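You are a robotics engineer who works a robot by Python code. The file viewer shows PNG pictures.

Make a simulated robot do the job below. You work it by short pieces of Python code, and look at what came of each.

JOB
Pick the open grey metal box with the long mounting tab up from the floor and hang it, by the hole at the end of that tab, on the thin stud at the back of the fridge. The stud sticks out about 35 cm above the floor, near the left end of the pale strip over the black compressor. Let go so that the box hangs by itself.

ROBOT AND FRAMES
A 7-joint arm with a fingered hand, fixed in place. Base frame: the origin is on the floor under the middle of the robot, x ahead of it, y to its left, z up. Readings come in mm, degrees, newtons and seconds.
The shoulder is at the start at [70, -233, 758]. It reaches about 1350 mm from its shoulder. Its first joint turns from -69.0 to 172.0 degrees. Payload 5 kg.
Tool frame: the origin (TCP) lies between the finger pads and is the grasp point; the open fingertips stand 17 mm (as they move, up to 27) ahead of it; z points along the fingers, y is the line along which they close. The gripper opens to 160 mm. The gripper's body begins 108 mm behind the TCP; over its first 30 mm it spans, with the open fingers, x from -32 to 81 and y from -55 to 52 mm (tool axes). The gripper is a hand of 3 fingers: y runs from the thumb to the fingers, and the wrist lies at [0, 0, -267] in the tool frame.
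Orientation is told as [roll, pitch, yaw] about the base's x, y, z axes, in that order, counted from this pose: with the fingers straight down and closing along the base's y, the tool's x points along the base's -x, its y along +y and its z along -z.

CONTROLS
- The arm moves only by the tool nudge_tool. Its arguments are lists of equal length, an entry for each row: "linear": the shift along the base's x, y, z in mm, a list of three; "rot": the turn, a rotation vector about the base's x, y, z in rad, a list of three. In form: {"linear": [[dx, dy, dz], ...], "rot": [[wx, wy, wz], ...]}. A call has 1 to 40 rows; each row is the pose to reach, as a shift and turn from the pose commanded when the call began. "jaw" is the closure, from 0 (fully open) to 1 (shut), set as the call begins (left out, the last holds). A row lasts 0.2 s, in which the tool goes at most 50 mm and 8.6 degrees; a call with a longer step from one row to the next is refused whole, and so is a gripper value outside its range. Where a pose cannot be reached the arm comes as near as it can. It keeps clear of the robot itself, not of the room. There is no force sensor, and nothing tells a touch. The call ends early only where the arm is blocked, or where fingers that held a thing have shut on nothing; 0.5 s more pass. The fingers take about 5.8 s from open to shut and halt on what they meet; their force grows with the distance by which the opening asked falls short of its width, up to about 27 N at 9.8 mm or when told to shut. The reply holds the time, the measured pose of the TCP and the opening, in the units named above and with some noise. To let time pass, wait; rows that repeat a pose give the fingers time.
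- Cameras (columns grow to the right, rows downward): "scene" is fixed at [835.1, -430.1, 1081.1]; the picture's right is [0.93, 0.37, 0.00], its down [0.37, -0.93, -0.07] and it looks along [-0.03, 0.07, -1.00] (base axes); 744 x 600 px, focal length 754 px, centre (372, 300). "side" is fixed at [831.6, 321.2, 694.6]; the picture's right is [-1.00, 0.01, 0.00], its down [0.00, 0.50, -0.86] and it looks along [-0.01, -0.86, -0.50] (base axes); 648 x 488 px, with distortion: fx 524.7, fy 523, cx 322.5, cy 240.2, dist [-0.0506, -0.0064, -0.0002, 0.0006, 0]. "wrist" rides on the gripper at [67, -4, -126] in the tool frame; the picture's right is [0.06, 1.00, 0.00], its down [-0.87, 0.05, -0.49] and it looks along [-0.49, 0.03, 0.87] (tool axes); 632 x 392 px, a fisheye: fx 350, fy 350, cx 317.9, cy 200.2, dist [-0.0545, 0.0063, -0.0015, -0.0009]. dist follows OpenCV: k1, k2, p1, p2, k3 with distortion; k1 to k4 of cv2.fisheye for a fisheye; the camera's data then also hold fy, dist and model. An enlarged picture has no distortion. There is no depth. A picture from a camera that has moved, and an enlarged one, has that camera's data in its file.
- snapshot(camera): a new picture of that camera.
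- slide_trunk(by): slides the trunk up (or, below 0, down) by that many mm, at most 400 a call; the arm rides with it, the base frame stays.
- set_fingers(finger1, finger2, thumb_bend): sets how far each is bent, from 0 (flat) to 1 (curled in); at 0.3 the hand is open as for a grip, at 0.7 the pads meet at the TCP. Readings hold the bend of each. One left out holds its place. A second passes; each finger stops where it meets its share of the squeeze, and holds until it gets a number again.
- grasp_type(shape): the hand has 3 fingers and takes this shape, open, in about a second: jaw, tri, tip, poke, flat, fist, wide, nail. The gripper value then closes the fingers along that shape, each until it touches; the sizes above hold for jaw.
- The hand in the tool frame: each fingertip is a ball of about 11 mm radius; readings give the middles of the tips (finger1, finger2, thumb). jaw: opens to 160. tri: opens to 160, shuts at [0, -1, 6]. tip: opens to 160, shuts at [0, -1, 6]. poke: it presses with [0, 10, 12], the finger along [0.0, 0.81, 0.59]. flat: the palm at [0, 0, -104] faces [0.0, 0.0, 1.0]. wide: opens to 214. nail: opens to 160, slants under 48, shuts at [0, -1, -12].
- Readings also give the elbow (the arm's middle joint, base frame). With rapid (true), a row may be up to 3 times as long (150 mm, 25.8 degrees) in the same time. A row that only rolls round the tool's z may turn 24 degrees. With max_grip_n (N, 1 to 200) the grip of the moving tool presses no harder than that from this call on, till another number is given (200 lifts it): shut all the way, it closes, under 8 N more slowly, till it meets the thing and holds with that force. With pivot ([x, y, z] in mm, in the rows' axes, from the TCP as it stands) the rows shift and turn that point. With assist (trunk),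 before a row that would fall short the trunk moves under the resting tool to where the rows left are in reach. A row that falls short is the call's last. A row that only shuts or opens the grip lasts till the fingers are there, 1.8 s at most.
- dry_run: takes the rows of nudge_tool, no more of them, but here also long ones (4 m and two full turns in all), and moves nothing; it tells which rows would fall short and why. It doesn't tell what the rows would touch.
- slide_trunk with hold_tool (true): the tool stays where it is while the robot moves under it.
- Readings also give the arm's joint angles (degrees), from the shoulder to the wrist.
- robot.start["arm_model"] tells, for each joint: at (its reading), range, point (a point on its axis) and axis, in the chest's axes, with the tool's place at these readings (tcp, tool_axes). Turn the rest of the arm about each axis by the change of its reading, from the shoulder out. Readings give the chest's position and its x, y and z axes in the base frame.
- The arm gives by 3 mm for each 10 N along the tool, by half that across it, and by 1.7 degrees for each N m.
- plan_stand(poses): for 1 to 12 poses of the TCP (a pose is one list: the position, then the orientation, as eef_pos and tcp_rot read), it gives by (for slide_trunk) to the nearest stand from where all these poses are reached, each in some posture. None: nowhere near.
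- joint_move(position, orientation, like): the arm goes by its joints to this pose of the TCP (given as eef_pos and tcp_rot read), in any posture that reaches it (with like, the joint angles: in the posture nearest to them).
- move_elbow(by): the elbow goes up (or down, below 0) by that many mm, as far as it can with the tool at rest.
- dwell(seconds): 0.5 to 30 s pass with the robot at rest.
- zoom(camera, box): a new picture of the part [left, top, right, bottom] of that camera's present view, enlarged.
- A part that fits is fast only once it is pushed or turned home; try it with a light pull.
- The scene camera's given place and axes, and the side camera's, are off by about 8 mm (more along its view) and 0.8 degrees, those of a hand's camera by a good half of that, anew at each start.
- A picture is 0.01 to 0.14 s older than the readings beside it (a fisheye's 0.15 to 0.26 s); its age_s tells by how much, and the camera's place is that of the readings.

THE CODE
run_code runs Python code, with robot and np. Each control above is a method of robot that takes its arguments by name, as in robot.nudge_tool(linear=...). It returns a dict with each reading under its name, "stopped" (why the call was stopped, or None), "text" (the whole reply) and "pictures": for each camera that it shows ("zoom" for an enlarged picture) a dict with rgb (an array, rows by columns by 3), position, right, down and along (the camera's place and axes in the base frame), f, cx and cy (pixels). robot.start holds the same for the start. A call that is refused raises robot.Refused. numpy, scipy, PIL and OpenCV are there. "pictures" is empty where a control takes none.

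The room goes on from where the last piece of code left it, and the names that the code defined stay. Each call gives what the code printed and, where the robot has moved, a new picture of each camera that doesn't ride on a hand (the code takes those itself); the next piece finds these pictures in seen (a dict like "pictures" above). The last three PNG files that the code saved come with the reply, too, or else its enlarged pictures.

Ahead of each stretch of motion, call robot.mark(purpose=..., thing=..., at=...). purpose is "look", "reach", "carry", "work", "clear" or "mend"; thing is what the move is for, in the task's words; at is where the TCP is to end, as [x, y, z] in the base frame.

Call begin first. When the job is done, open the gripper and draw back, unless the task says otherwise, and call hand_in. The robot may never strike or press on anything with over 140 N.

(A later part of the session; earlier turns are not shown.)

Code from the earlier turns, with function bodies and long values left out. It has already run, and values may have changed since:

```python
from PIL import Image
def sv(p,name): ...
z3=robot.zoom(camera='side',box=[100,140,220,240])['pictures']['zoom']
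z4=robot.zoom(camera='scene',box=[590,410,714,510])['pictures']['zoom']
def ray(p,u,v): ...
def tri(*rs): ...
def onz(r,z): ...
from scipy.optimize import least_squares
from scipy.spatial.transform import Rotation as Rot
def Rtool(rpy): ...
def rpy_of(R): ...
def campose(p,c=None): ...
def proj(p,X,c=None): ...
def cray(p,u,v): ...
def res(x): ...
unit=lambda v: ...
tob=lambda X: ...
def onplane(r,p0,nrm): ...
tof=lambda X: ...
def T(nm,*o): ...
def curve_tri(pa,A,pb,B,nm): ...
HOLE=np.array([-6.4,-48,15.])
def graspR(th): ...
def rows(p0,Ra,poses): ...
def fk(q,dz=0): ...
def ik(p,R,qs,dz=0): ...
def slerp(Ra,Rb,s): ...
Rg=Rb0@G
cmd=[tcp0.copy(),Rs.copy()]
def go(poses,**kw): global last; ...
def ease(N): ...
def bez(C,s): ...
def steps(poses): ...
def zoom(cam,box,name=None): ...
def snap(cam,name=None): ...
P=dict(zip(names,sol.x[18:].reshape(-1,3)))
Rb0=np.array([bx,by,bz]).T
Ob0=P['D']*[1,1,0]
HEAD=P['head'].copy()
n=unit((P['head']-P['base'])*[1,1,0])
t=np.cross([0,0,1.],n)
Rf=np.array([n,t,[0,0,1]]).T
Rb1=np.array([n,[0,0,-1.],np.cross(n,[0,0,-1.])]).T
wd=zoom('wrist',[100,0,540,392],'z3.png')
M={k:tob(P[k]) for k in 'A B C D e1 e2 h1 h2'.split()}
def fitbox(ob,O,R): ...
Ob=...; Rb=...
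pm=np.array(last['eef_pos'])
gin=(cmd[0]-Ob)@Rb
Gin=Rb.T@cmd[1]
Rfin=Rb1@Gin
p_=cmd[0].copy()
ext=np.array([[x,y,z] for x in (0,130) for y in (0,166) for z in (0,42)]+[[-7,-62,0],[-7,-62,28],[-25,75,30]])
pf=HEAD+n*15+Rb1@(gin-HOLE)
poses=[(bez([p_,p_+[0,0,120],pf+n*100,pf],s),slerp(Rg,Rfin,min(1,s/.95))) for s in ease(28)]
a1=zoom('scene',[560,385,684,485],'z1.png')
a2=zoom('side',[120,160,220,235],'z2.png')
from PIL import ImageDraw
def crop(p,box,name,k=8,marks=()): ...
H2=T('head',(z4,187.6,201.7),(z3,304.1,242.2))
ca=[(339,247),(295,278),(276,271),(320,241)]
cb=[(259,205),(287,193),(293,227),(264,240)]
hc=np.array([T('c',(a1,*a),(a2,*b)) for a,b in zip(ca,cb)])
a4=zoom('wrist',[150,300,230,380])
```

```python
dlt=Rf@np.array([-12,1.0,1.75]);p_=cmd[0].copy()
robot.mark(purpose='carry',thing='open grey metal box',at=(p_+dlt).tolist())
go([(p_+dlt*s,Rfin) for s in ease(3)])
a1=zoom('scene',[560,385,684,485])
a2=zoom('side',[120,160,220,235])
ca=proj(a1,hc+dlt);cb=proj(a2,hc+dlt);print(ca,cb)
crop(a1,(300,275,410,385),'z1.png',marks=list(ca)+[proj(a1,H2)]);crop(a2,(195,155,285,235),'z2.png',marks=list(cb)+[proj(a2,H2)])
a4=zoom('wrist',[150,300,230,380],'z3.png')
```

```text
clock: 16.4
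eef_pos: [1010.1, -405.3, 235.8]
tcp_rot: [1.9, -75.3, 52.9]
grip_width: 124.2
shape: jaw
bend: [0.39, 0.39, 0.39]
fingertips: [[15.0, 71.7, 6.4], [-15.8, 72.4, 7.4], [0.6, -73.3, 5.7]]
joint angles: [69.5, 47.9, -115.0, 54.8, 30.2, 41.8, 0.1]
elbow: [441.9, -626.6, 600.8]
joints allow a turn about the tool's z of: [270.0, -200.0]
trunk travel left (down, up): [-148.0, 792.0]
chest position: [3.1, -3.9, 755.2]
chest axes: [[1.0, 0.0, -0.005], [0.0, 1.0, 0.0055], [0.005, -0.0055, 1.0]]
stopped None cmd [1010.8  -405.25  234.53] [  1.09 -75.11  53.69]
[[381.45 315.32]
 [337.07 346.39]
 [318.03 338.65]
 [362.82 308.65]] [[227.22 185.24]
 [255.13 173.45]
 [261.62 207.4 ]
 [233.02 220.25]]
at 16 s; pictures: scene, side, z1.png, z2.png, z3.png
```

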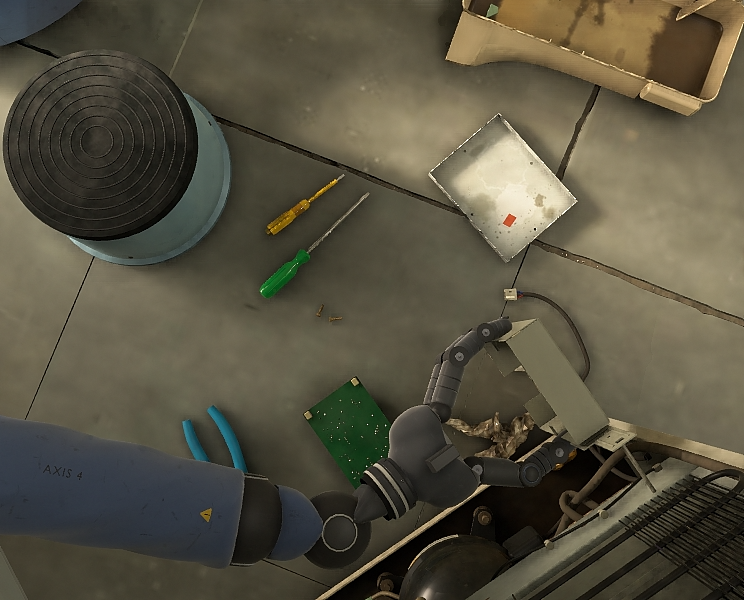

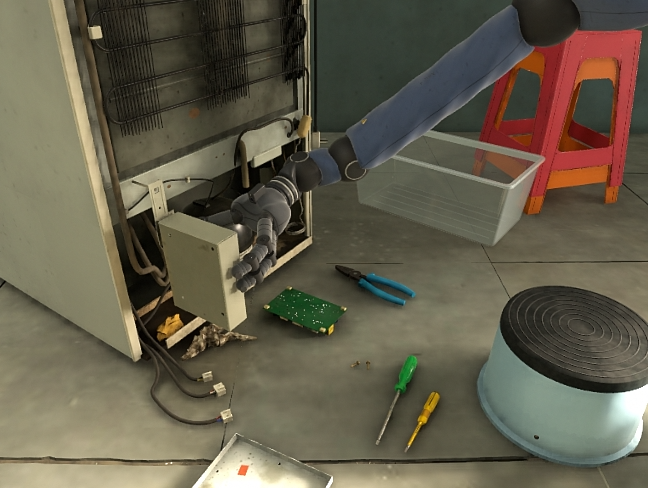

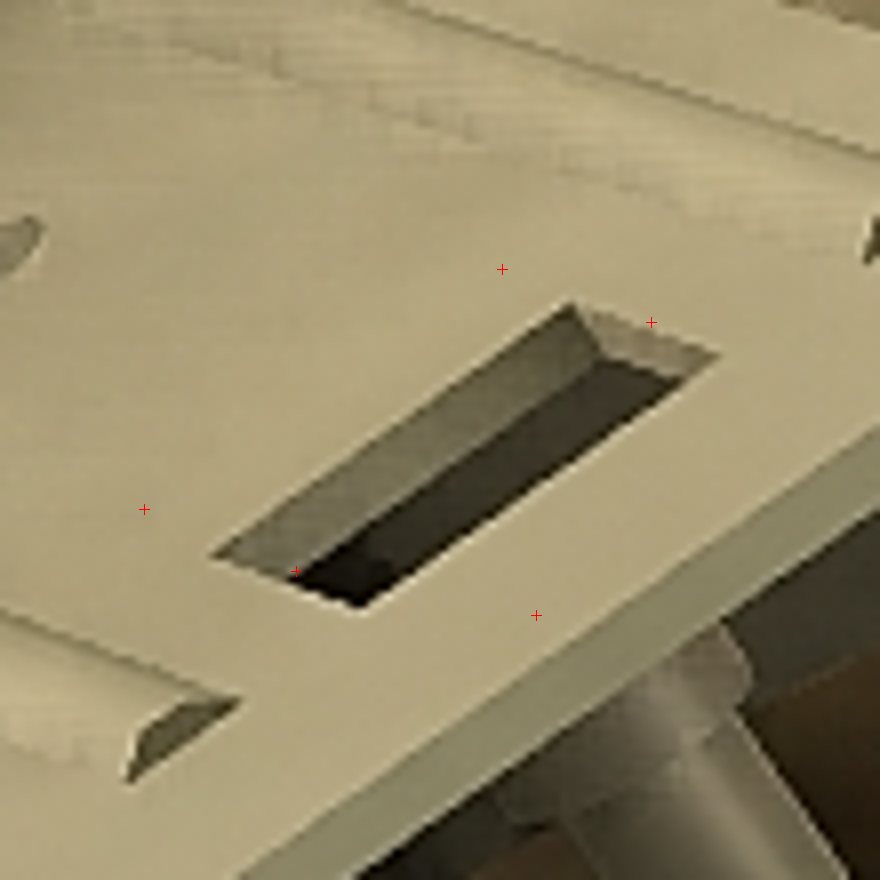

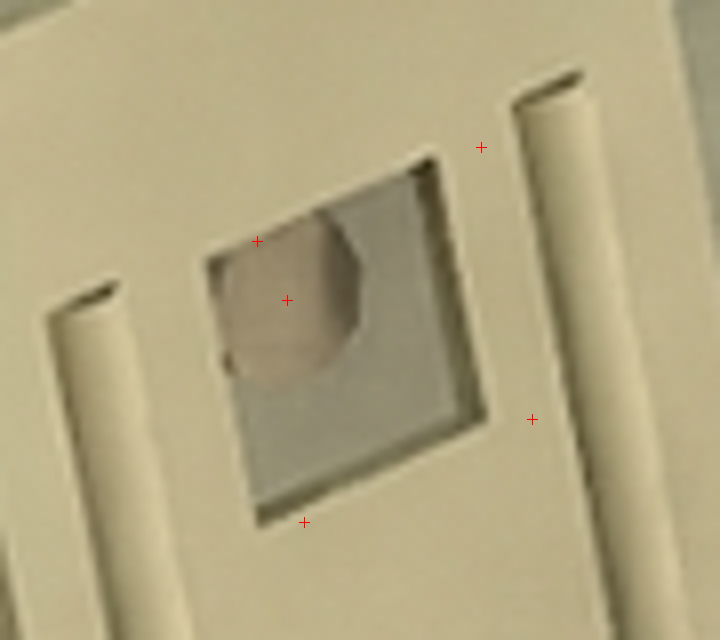

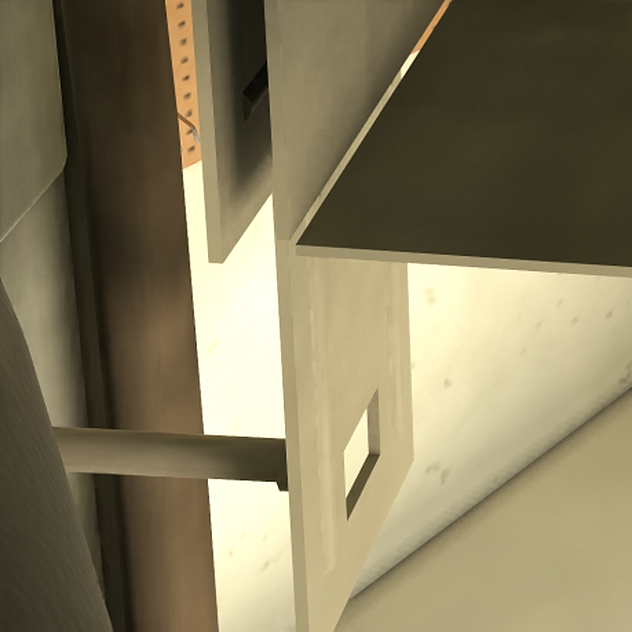

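```python
ca=np.array([(722,354),(360,610),(208,556),(571,301)])/8+[300,275];cb=np.array([(205,261),(436,154),(489,420),(258,528)])/8+[195,155]
hc=np.array([T('c',(a1,*a),(a2,*b)) for a,b in zip(ca,cb)]);print('hole-head',(hc.mean(0)-H2)@Rf)
```

```text
c [ 58.48  -5.21 358.52] [0.01, 0.01]
c [ 58.47   3.69 358.69] [0.03, 0.03]
c [ 58.57   3.85 349.82] [0.05, 0.05]
c [ 58.59  -5.14 349.71] [0.05, 0.05]
hole-head [ 3.3  -0.64 -0.26]
at 16 s; pictures: none, as the robot has not moved
```

```python
p_=cmd[0].copy()
offs=[(-.3,.7,.35),(-1.5,.75,.4),(-4,.8,.4),(-7.5,.8,.4),(-11,.8,.4),(-13,.8,.4)]
dlt=Rf@np.array(offs[-1])
robot.mark(purpose='carry',thing='open grey metal box',at=(p_+dlt).tolist())
go([(p_+Rf@np.array(o),Rfin) for o in offs])
a1=zoom('scene',[560,385,684,485])
a2=zoom('side',[120,160,220,235])
ca=proj(a1,hc+dlt);cb=proj(a2,hc+dlt);print(ca,cb)
crop(a1,(340,330,460,450),'z1.png',marks=list(ca)+[proj(a1,H2)]);crop(a2,(165,145,265,225),'z2.png',marks=list(cb)+[proj(a2,H2)])
a4=zoom('wrist',[20,20,400,392],'z3.png')
```

```text
clock: 18.0
eef_pos: [1018.7, -412.9, 235.2]
tcp_rot: [1.8, -75.1, 52.9]
grip_width: 124.2
shape: jaw
bend: [0.39, 0.39, 0.39]
fingertips: [[15.0, 71.7, 6.4], [-15.8, 72.4, 7.4], [0.6, -73.3, 5.7]]
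joint angles: [68.9, 46.5, -115.4, 51.2, 32.2, 43.2, 2.4]
elbow: [449.5, -616.6, 595.2]
joints allow a turn about the tool's z of: [270.0, -200.0]
trunk travel left (down, up): [-148.0, 792.0]
chest position: [4.0, -4.7, 759.2]
chest axes: [[1.0, 0.0001, -0.0051], [-0.0001, 1.0, 0.0056], [0.0051, -0.0056, 1.0]]
stopped None cmd [1021.06 -413.28  234.93] [  1.09 -75.11  53.69]
[[434.34 391.36]
 [388.95 423.44]
 [369.25 415.77]
 [414.63 383.8 ]] [[186.6  172.52]
 [215.45 159.36]
 [222.12 192.41]
 [193.18 205.68]]
at 18 s; pictures: scene, side, z1.png, z2.png, z3.png
```

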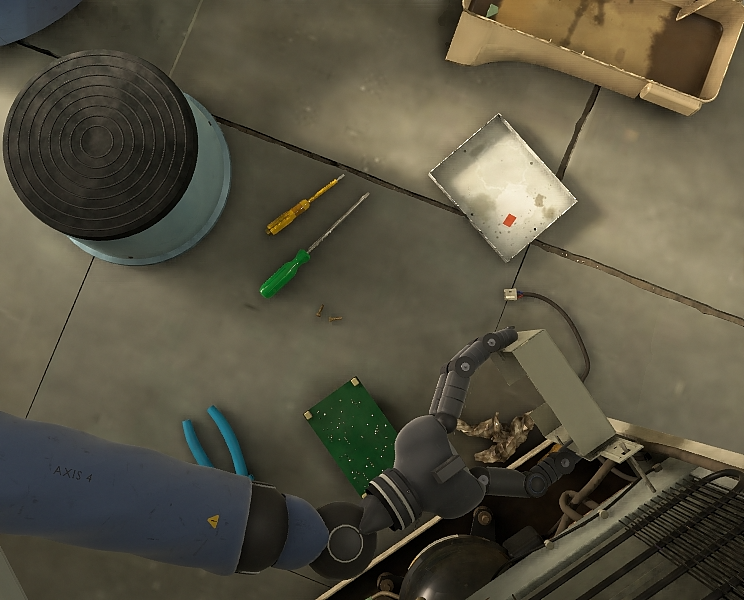

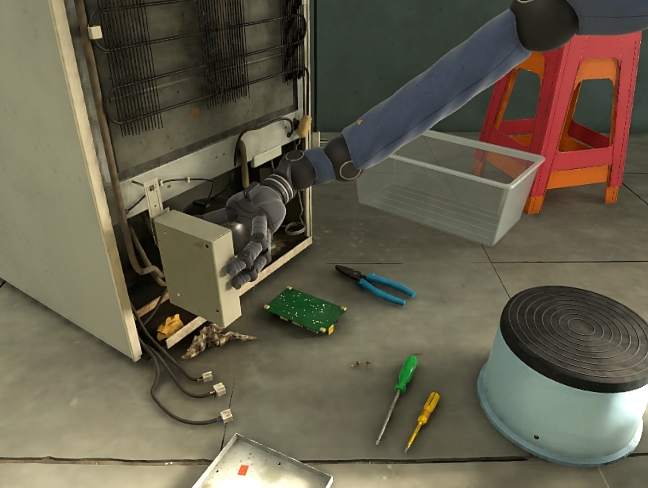

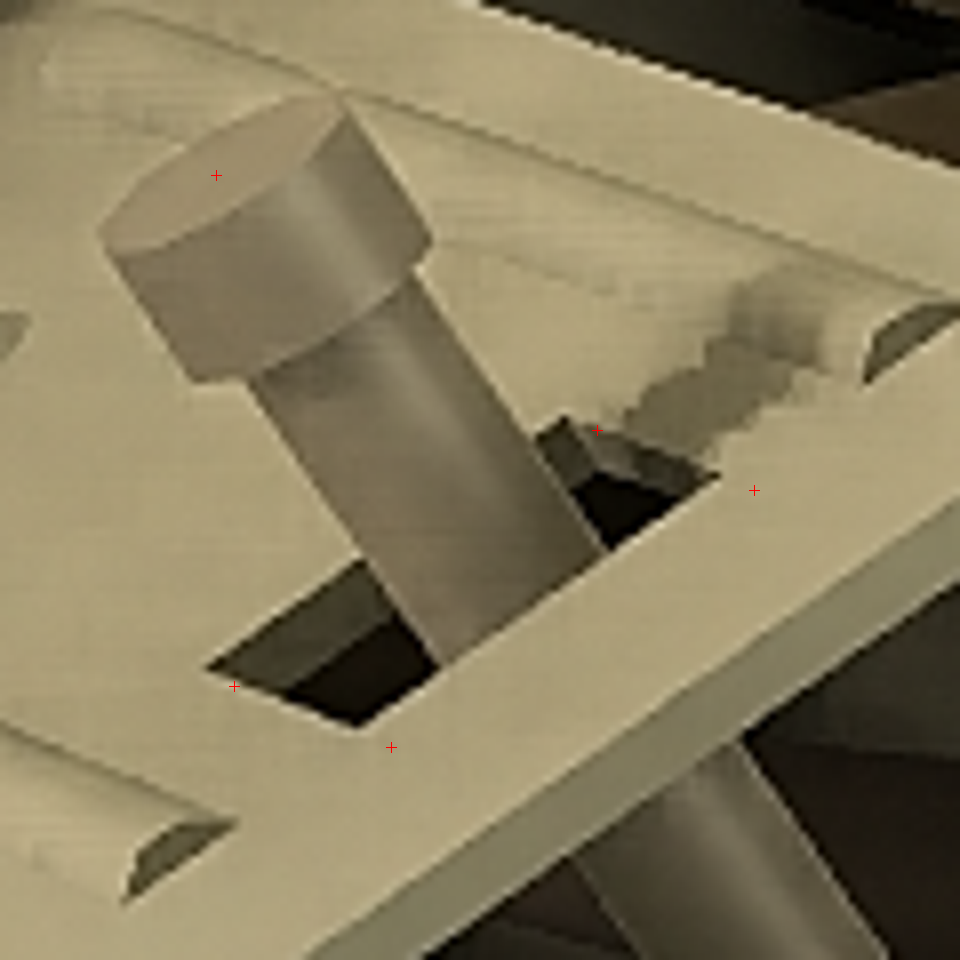

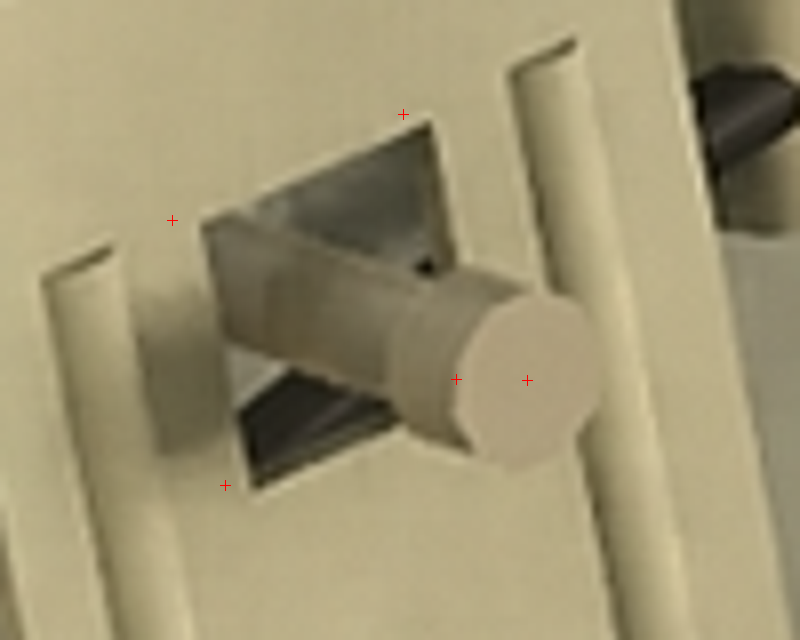

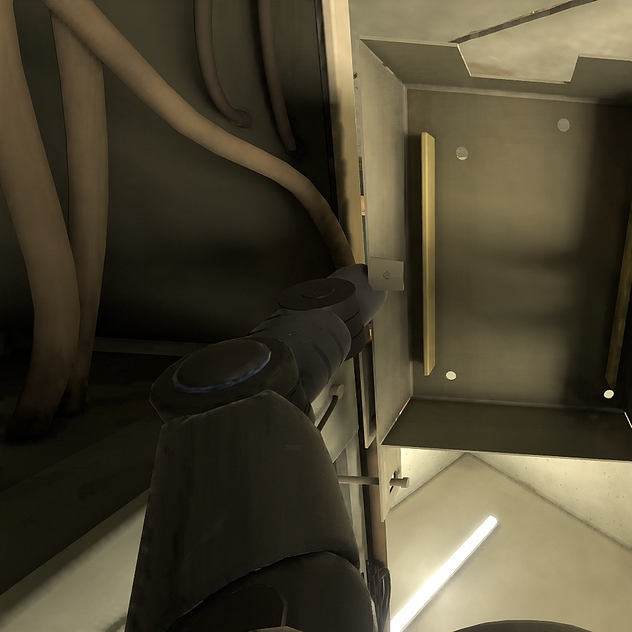

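```python
ca=np.array([(724,476),(357,731),(566,415)])/8+[340,330];cb=np.array([(200,225),(432,119),(252,491)])/8+[165,145]
h3=np.array([T('c',(a1,*a),(a2,*b)) for a,b in zip(ca,cb)]);hcen=(h3[1]+h3[2])/2;top=(h3[0]+h3[1])/2
off=(top-H2)@Rf;print('top edge - head',off)
d3=np.array([-14,-off[1],2.0-off[2]-0.1]);print(d3)
p_=cmd[0].copy();poses=[]
for s in ease(8):
    Rt=Rot.from_rotvec(t*np.radians(10)*s).as_matrix()
    poses.append((top+Rf@(d3*[s,s,s**4])+Rt@(p_-top),Rt@Rfin))
print(steps(poses),tof(poses[-1][0]))
robot.mark(purpose='carry',thing='open grey metal box',at=poses[-1][0].tolist())
go(poses)
a1=zoom('scene',[560,410,684,510],'z1.png')
a2=zoom('side',[115,165,195,225],'z2.png')
a4=zoom('wrist',[20,20,400,392],'z3.png')
```

```text
c [ 46.03  -4.01 358.77] [0.08, 0.08]
c [ 46.08   4.93 358.96] [0.06, 0.06]
c [ 46.15  -3.95 349.92] [0.07, 0.07]
top edge - head [-9.18  0.52  4.42]
[-14.    -0.52  -2.52]
(np.float64(6.549359698887636), np.float64(1.6894531250000013)) [ 80.72  23.45 221.91]
clock: 20.4
eef_pos: [1050.9, -432.9, 224.0]
tcp_rot: [-33.3, -72.7, 86.7]
grip_width: 124.2
shape: jaw
bend: [0.39, 0.39, 0.39]
fingertips: [[15.0, 71.7, 6.4], [-15.8, 72.4, 7.4], [0.6, -73.3, 5.7]]
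joint angles: [65.8, 42.3, -113.2, 41.1, 35.6, 45.2, -2.9]
elbow: [466.6, -584.6, 564.7]
joints allow a turn about the tool's z of: [270.0, -200.0]
trunk travel left (down, up): [-148.0, 792.0]
chest position: [4.1, -4.5, 759.2]
chest axes: [[1.0, 0.0001, -0.0052], [0.0, 1.0, 0.0053], [0.0052, -0.0053, 1.0]]
stopped None cmd [1051.52 -433.58  221.91] [-33.93 -72.39  87.39]
at 20 s; pictures: scene, side, z1.png, z2.png, z3.png
```

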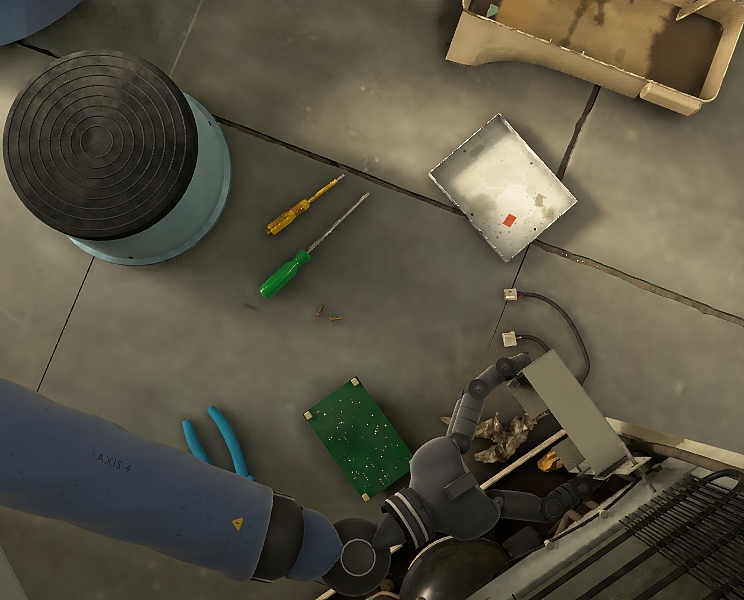

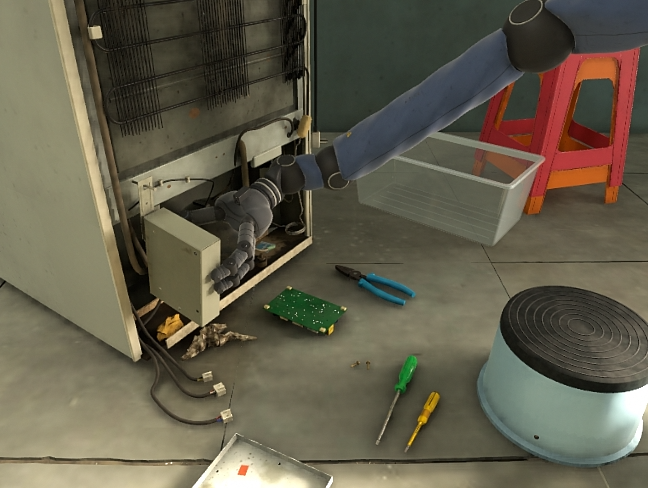

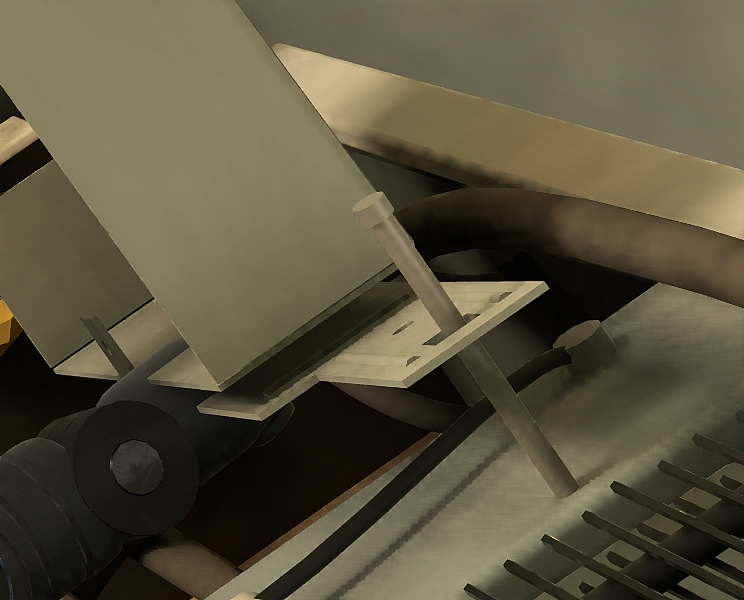

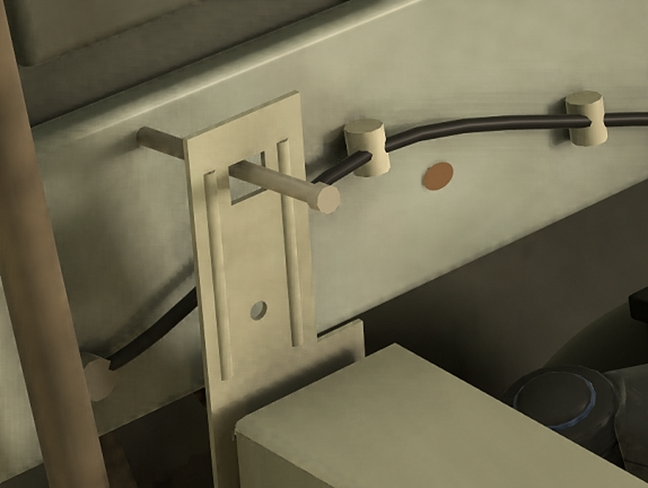

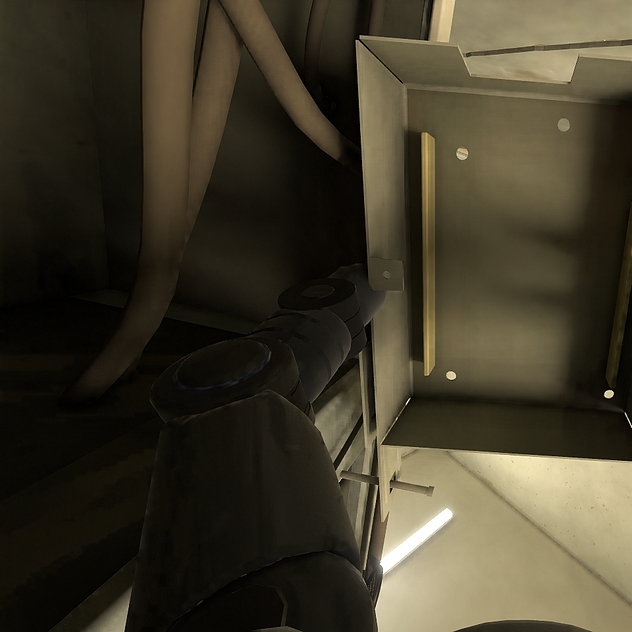

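```python
robot.mark(purpose='clear',thing='open grey metal box',at=cmd[0].tolist())
go([(cmd[0],cmd[1])],jaw=0)
a1=zoom('scene',[480,370,720,564],'z1.png')
a2=zoom('side',[90,160,310,340],'z2.png')
a4=zoom('wrist',[20,0,600,392],'z3.png')
```

```text
clock: 21.8
eef_pos: [1050.5, -434.8, 225.1]
tcp_rot: [-33.8, -72.4, 87.0]
grip_width: 159.7
shape: jaw
bend: [0.3, 0.3, 0.3]
fingertips: [[14.8, 91.4, 7.1], [-15.2, 90.5, 7.0], [0.5, -92.2, 5.2]]
joint angles: [66.1, 42.5, -113.8, 41.6, 35.5, 44.7, -3.2]
elbow: [465.5, -585.2, 567.4]
joints allow a turn about the tool's z of: [270.0, -200.0]
trunk travel left (down, up): [-148.0, 792.0]
chest position: [3.9, -4.5, 759.3]
chest axes: [[1.0, 0.0, -0.0048], [0.0, 1.0, 0.0052], [0.0048, -0.0052, 1.0]]
stopped None cmd [1051.52 -433.58  221.91] [-33.93 -72.39  87.39]
at 22 s; pictures: scene, side, z1.png, z2.png, z3.png
```

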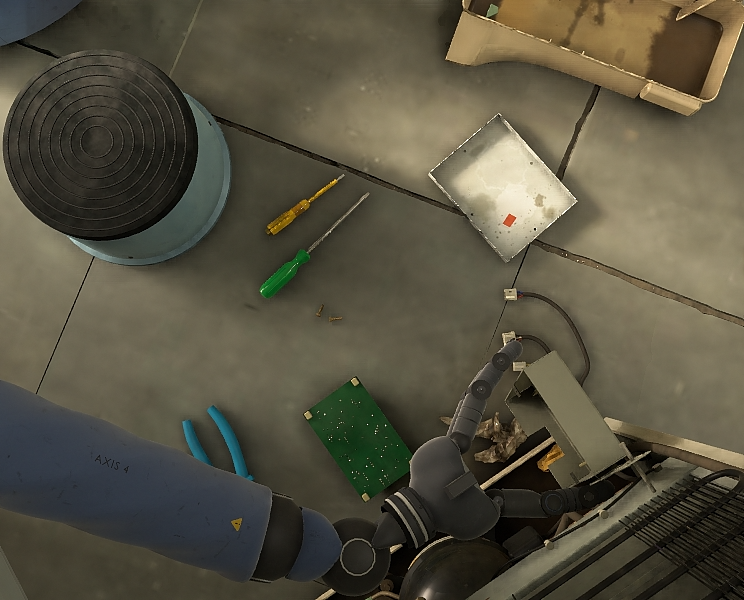

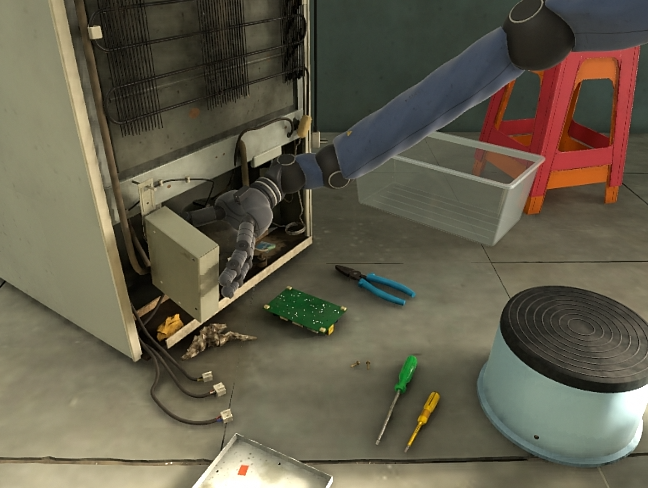

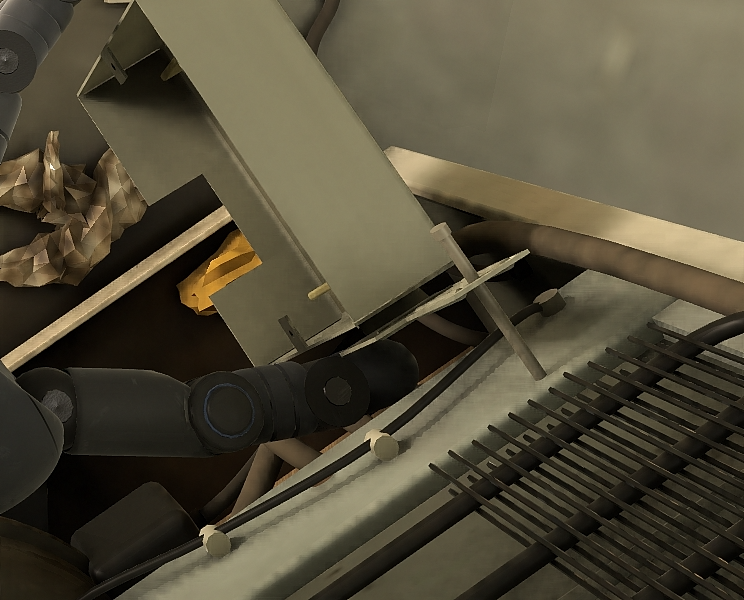

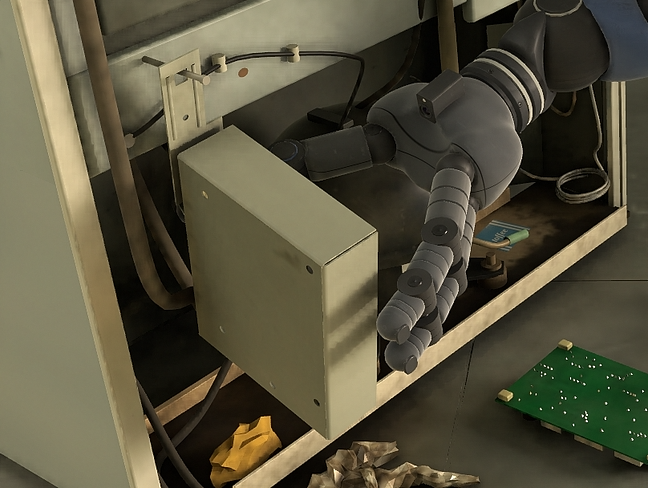

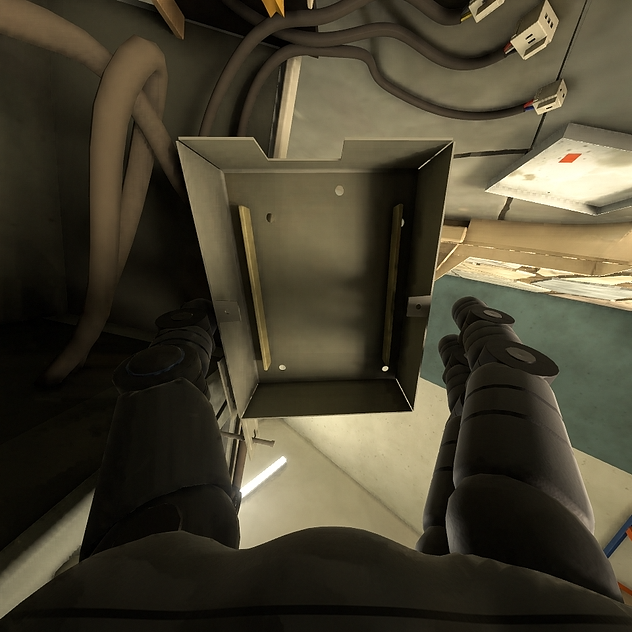

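```python
Rt=Rot.from_rotvec(t*np.radians(17)).as_matrix()
Ob,Rb=fitbox([(k,a4,*uv) for k,uv in dict(A=(176,138),B=(454,139),C=(413,411),D=(241,418),e1=(228,311),e2=(419,307),h1=(282,368),h2=(267,217)).items()],top+Rf@d3-Rt@Rb1@HOLE,Rt@Rb1)
print('rot in fridge axes',np.degrees(Rot.from_matrix(Rb@Rb1.T).as_rotvec())@Rf,'hole',tof(Ob+Rb@HOLE))
pm=np.array(last['eef_pos']);Rm=Rtool(last['tcp_rot'])
for nm,q in dict(tip=[.5,-92.2,5.2],k1=[0,-86,-19.5],k2=[0,-69,-58],k3=[0,-40,-115],f1=[15,91,7],f2=[-15,91,7],wrist=[0,0,-267]).items(): print(nm,(pm+Rm@q-Ob)@Rb,tof(pm+Rm@q))
for k in 'ABCD': print(k,tof(Ob+Rb@M[k]))
a5=zoom('wrist',[60,110,260,330],'z3.png')
a6=zoom('scene',[540,440,664,540],'z2.png')
for nm,p in (('z3.png',a5),('z2.png',a6)): Image.fromarray((255*(p['rgb']/255.)**.55).astype('uint8')).save(nm)
```

```text
resid [-0.3  0.   0.3  0.   0.6 -0.7 -0.8  0.1 -0.8  0.9 -1.  -0.5  0.3 -0.4
  2.1  0.3]
rot in fridge axes [ 6.48 14.56 -3.63] hole [ 32.65  -4.26 352.  ]
tip [-20.46  74.58  25.79] [-10.4   21.77 238.83]
k1 [-15.62  70.08  50.39] [ -2.72  45.4  244.47]
k2 [-0.7  63.22 89.14] [ 16.36  82.29 251.28]
k3 [ 25.19  52.75 146.67] [ 48.38 136.83 260.72]
f1 [163.15  73.75  33.56] [167.76  20.52 193.74]
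f2 [160.84  44.16  29.21] [172.5   12.78 222.33]
wrist [ 57.07  27.95 298.57] [ 96.97 282.96 292.19]
A [-11.21  47.52 148.57]
B [112.92  41.36 116.18]
C [153.93  21.65 273.91]
D [ 29.02  27.62 306.98]
at 22 s; pictures: z3.png, z2.png
```

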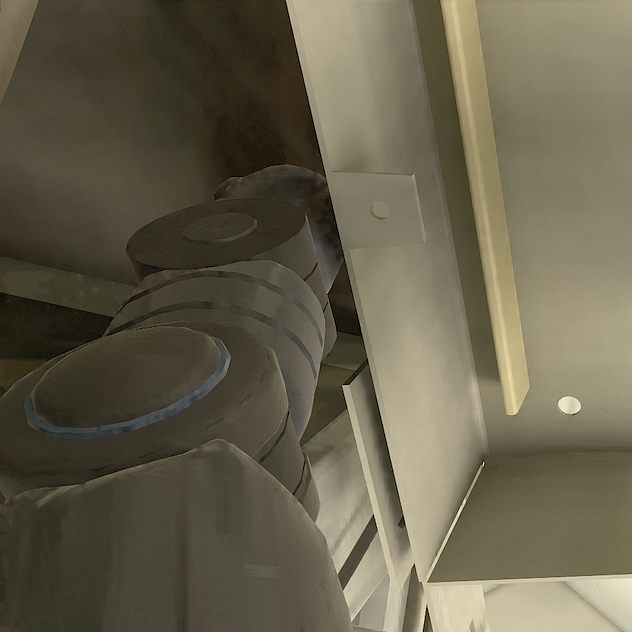

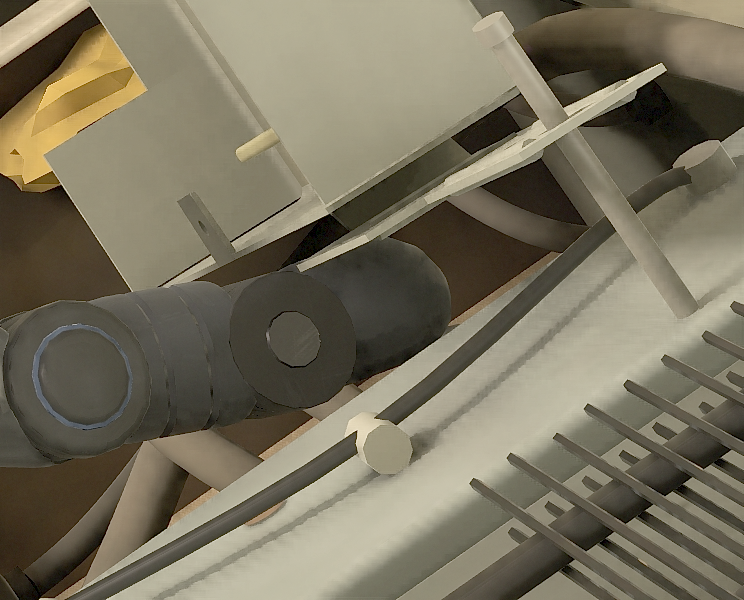

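```python
p_=cmd[0].copy();u=unit(Rb[:,2]-0.04*Rb[:,0])
end=p_+u*90+n*130+np.array([0,0,50.])
poses=[(bez([p_,p_+u*70,p_+u*90,end],s),cmd[1]) for s in ease(12)]
print(steps(poses))
for p,R in poses: print((pm+(p-p_)+Rm@[.5,-92.2,5.2]-Ob)@Rb)
print(robot.dry_run(**rows(*cmd,poses))['text'])
robot.mark(purpose='clear',thing='open grey metal box',at=end.tolist())
go(poses)
a1=zoom('scene',[480,340,744,553],'z1.png')
a2=zoom('side',[90,160,310,340],'z2.png')
a3=zoom('side',[115,165,195,225],'z3.png')
```

```text
(np.float64(25.756789472907133), np.float64(0.0))
[-20.75  74.57  33.07]
[-21.12  74.5   44.81]
[-21.13  74.11  58.92]
[-19.94  72.86  73.48]
[-16.37  69.95  87.08]
[-9.2  64.55 98.88]
[  2.46  56.04 108.55]
[ 18.67  44.36 116.16]
[ 38.32  30.3  121.98]
[ 59.    15.56 126.28]
[ 77.18   2.63 129.24]
[ 88.8   -5.63 130.88]
every row is in reach
fingertips at the last pose, as now bent (base frame): [[822.0, -379.0, 252.0], [823.0, -370.0, 281.0], [968.0, -480.0, 298.0]]
clock: 24.8
eef_pos: [888.8, -431.0, 284.3]
tcp_rot: [-33.7, -72.4, 87.2]
grip_width: 159.7
shape: jaw
bend: [0.3, 0.3, 0.3]
fingertips: [[14.8, 91.4, 7.1], [-15.2, 90.5, 7.0], [0.5, -92.2, 5.2]]
joint angles: [78.7, 62.9, -124.2, 80.0, 28.2, 31.9, -17.5]
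elbow: [343.1, -720.9, 679.5]
joints allow a turn about the tool's z of: [210.0, -160.0]
trunk travel left (down, up): [-148.0, 792.0]
chest position: [3.4, -4.3, 755.9]
chest axes: [[1.0, 0.0, -0.0039], [0.0, 1.0, 0.0058], [0.0039, -0.0058, 1.0]]
stopped None cmd [ 890.94 -431.62  282.14] [-33.93 -72.39  87.39]
at 25 s; pictures: scene, side, z1.png, z2.png, z3.png
```

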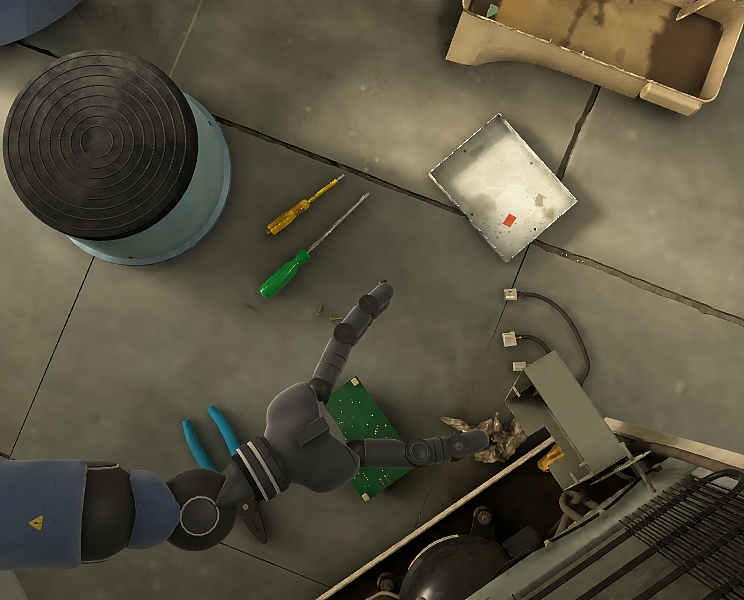

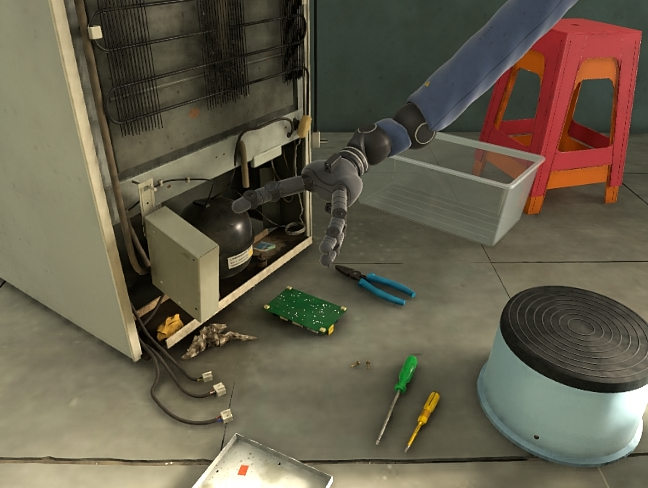

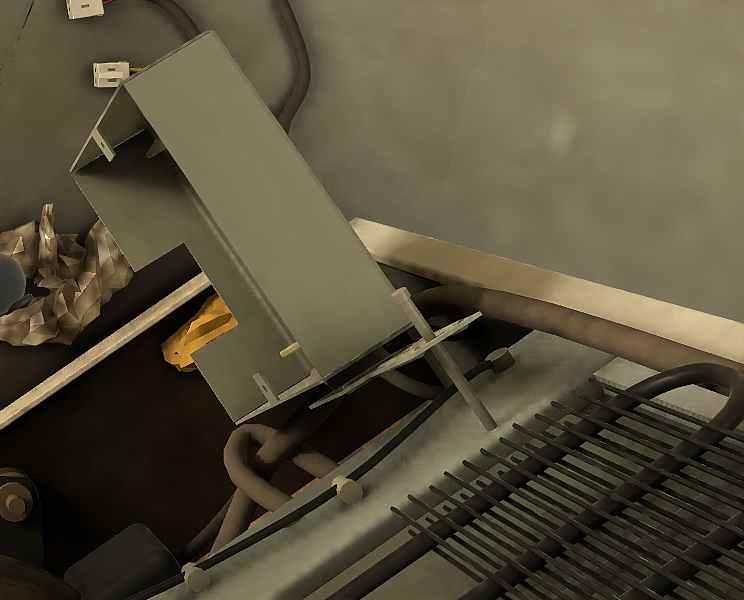

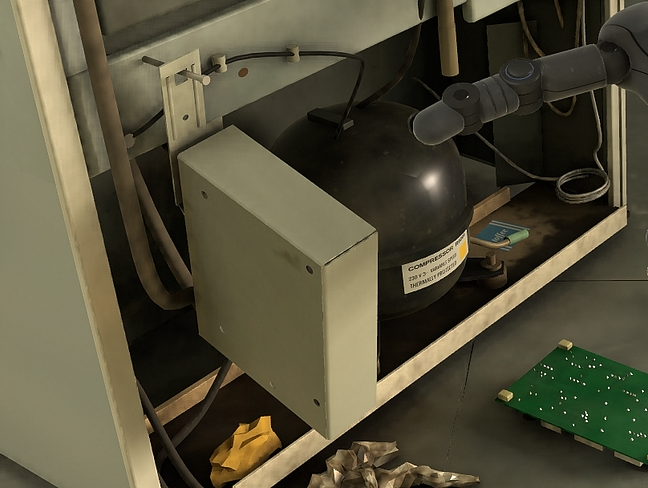

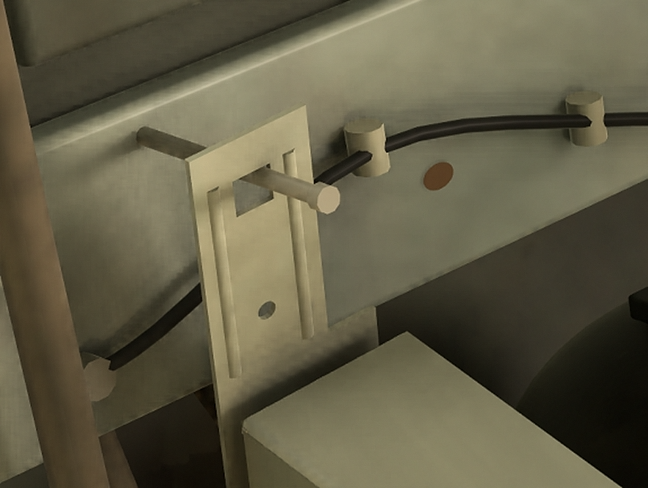

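```python
import time,cv2
time.sleep(2.5)
r=robot.zoom(camera='side',box=[115,165,195,225]);b3=r['pictures']['zoom'];sv(b3,'z3.png');print(r.get('clock'))
gr=lambda p:cv2.cvtColor(p['rgb'],cv2.COLOR_RGB2GRAY).astype('float32')[280:480,225:500]
print(cv2.phaseCorrelate(gr(a3),gr(b3)))
```

```text
None
((0.0014539921162111114, -0.013488423916399483), 0.9804637353950076)
at 25 s; pictures: z3.png
```

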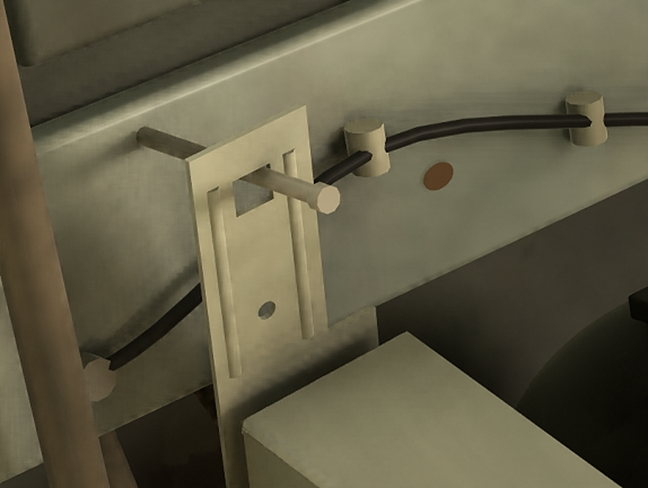

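Request:
hand_in()

```text
Handed in.
```

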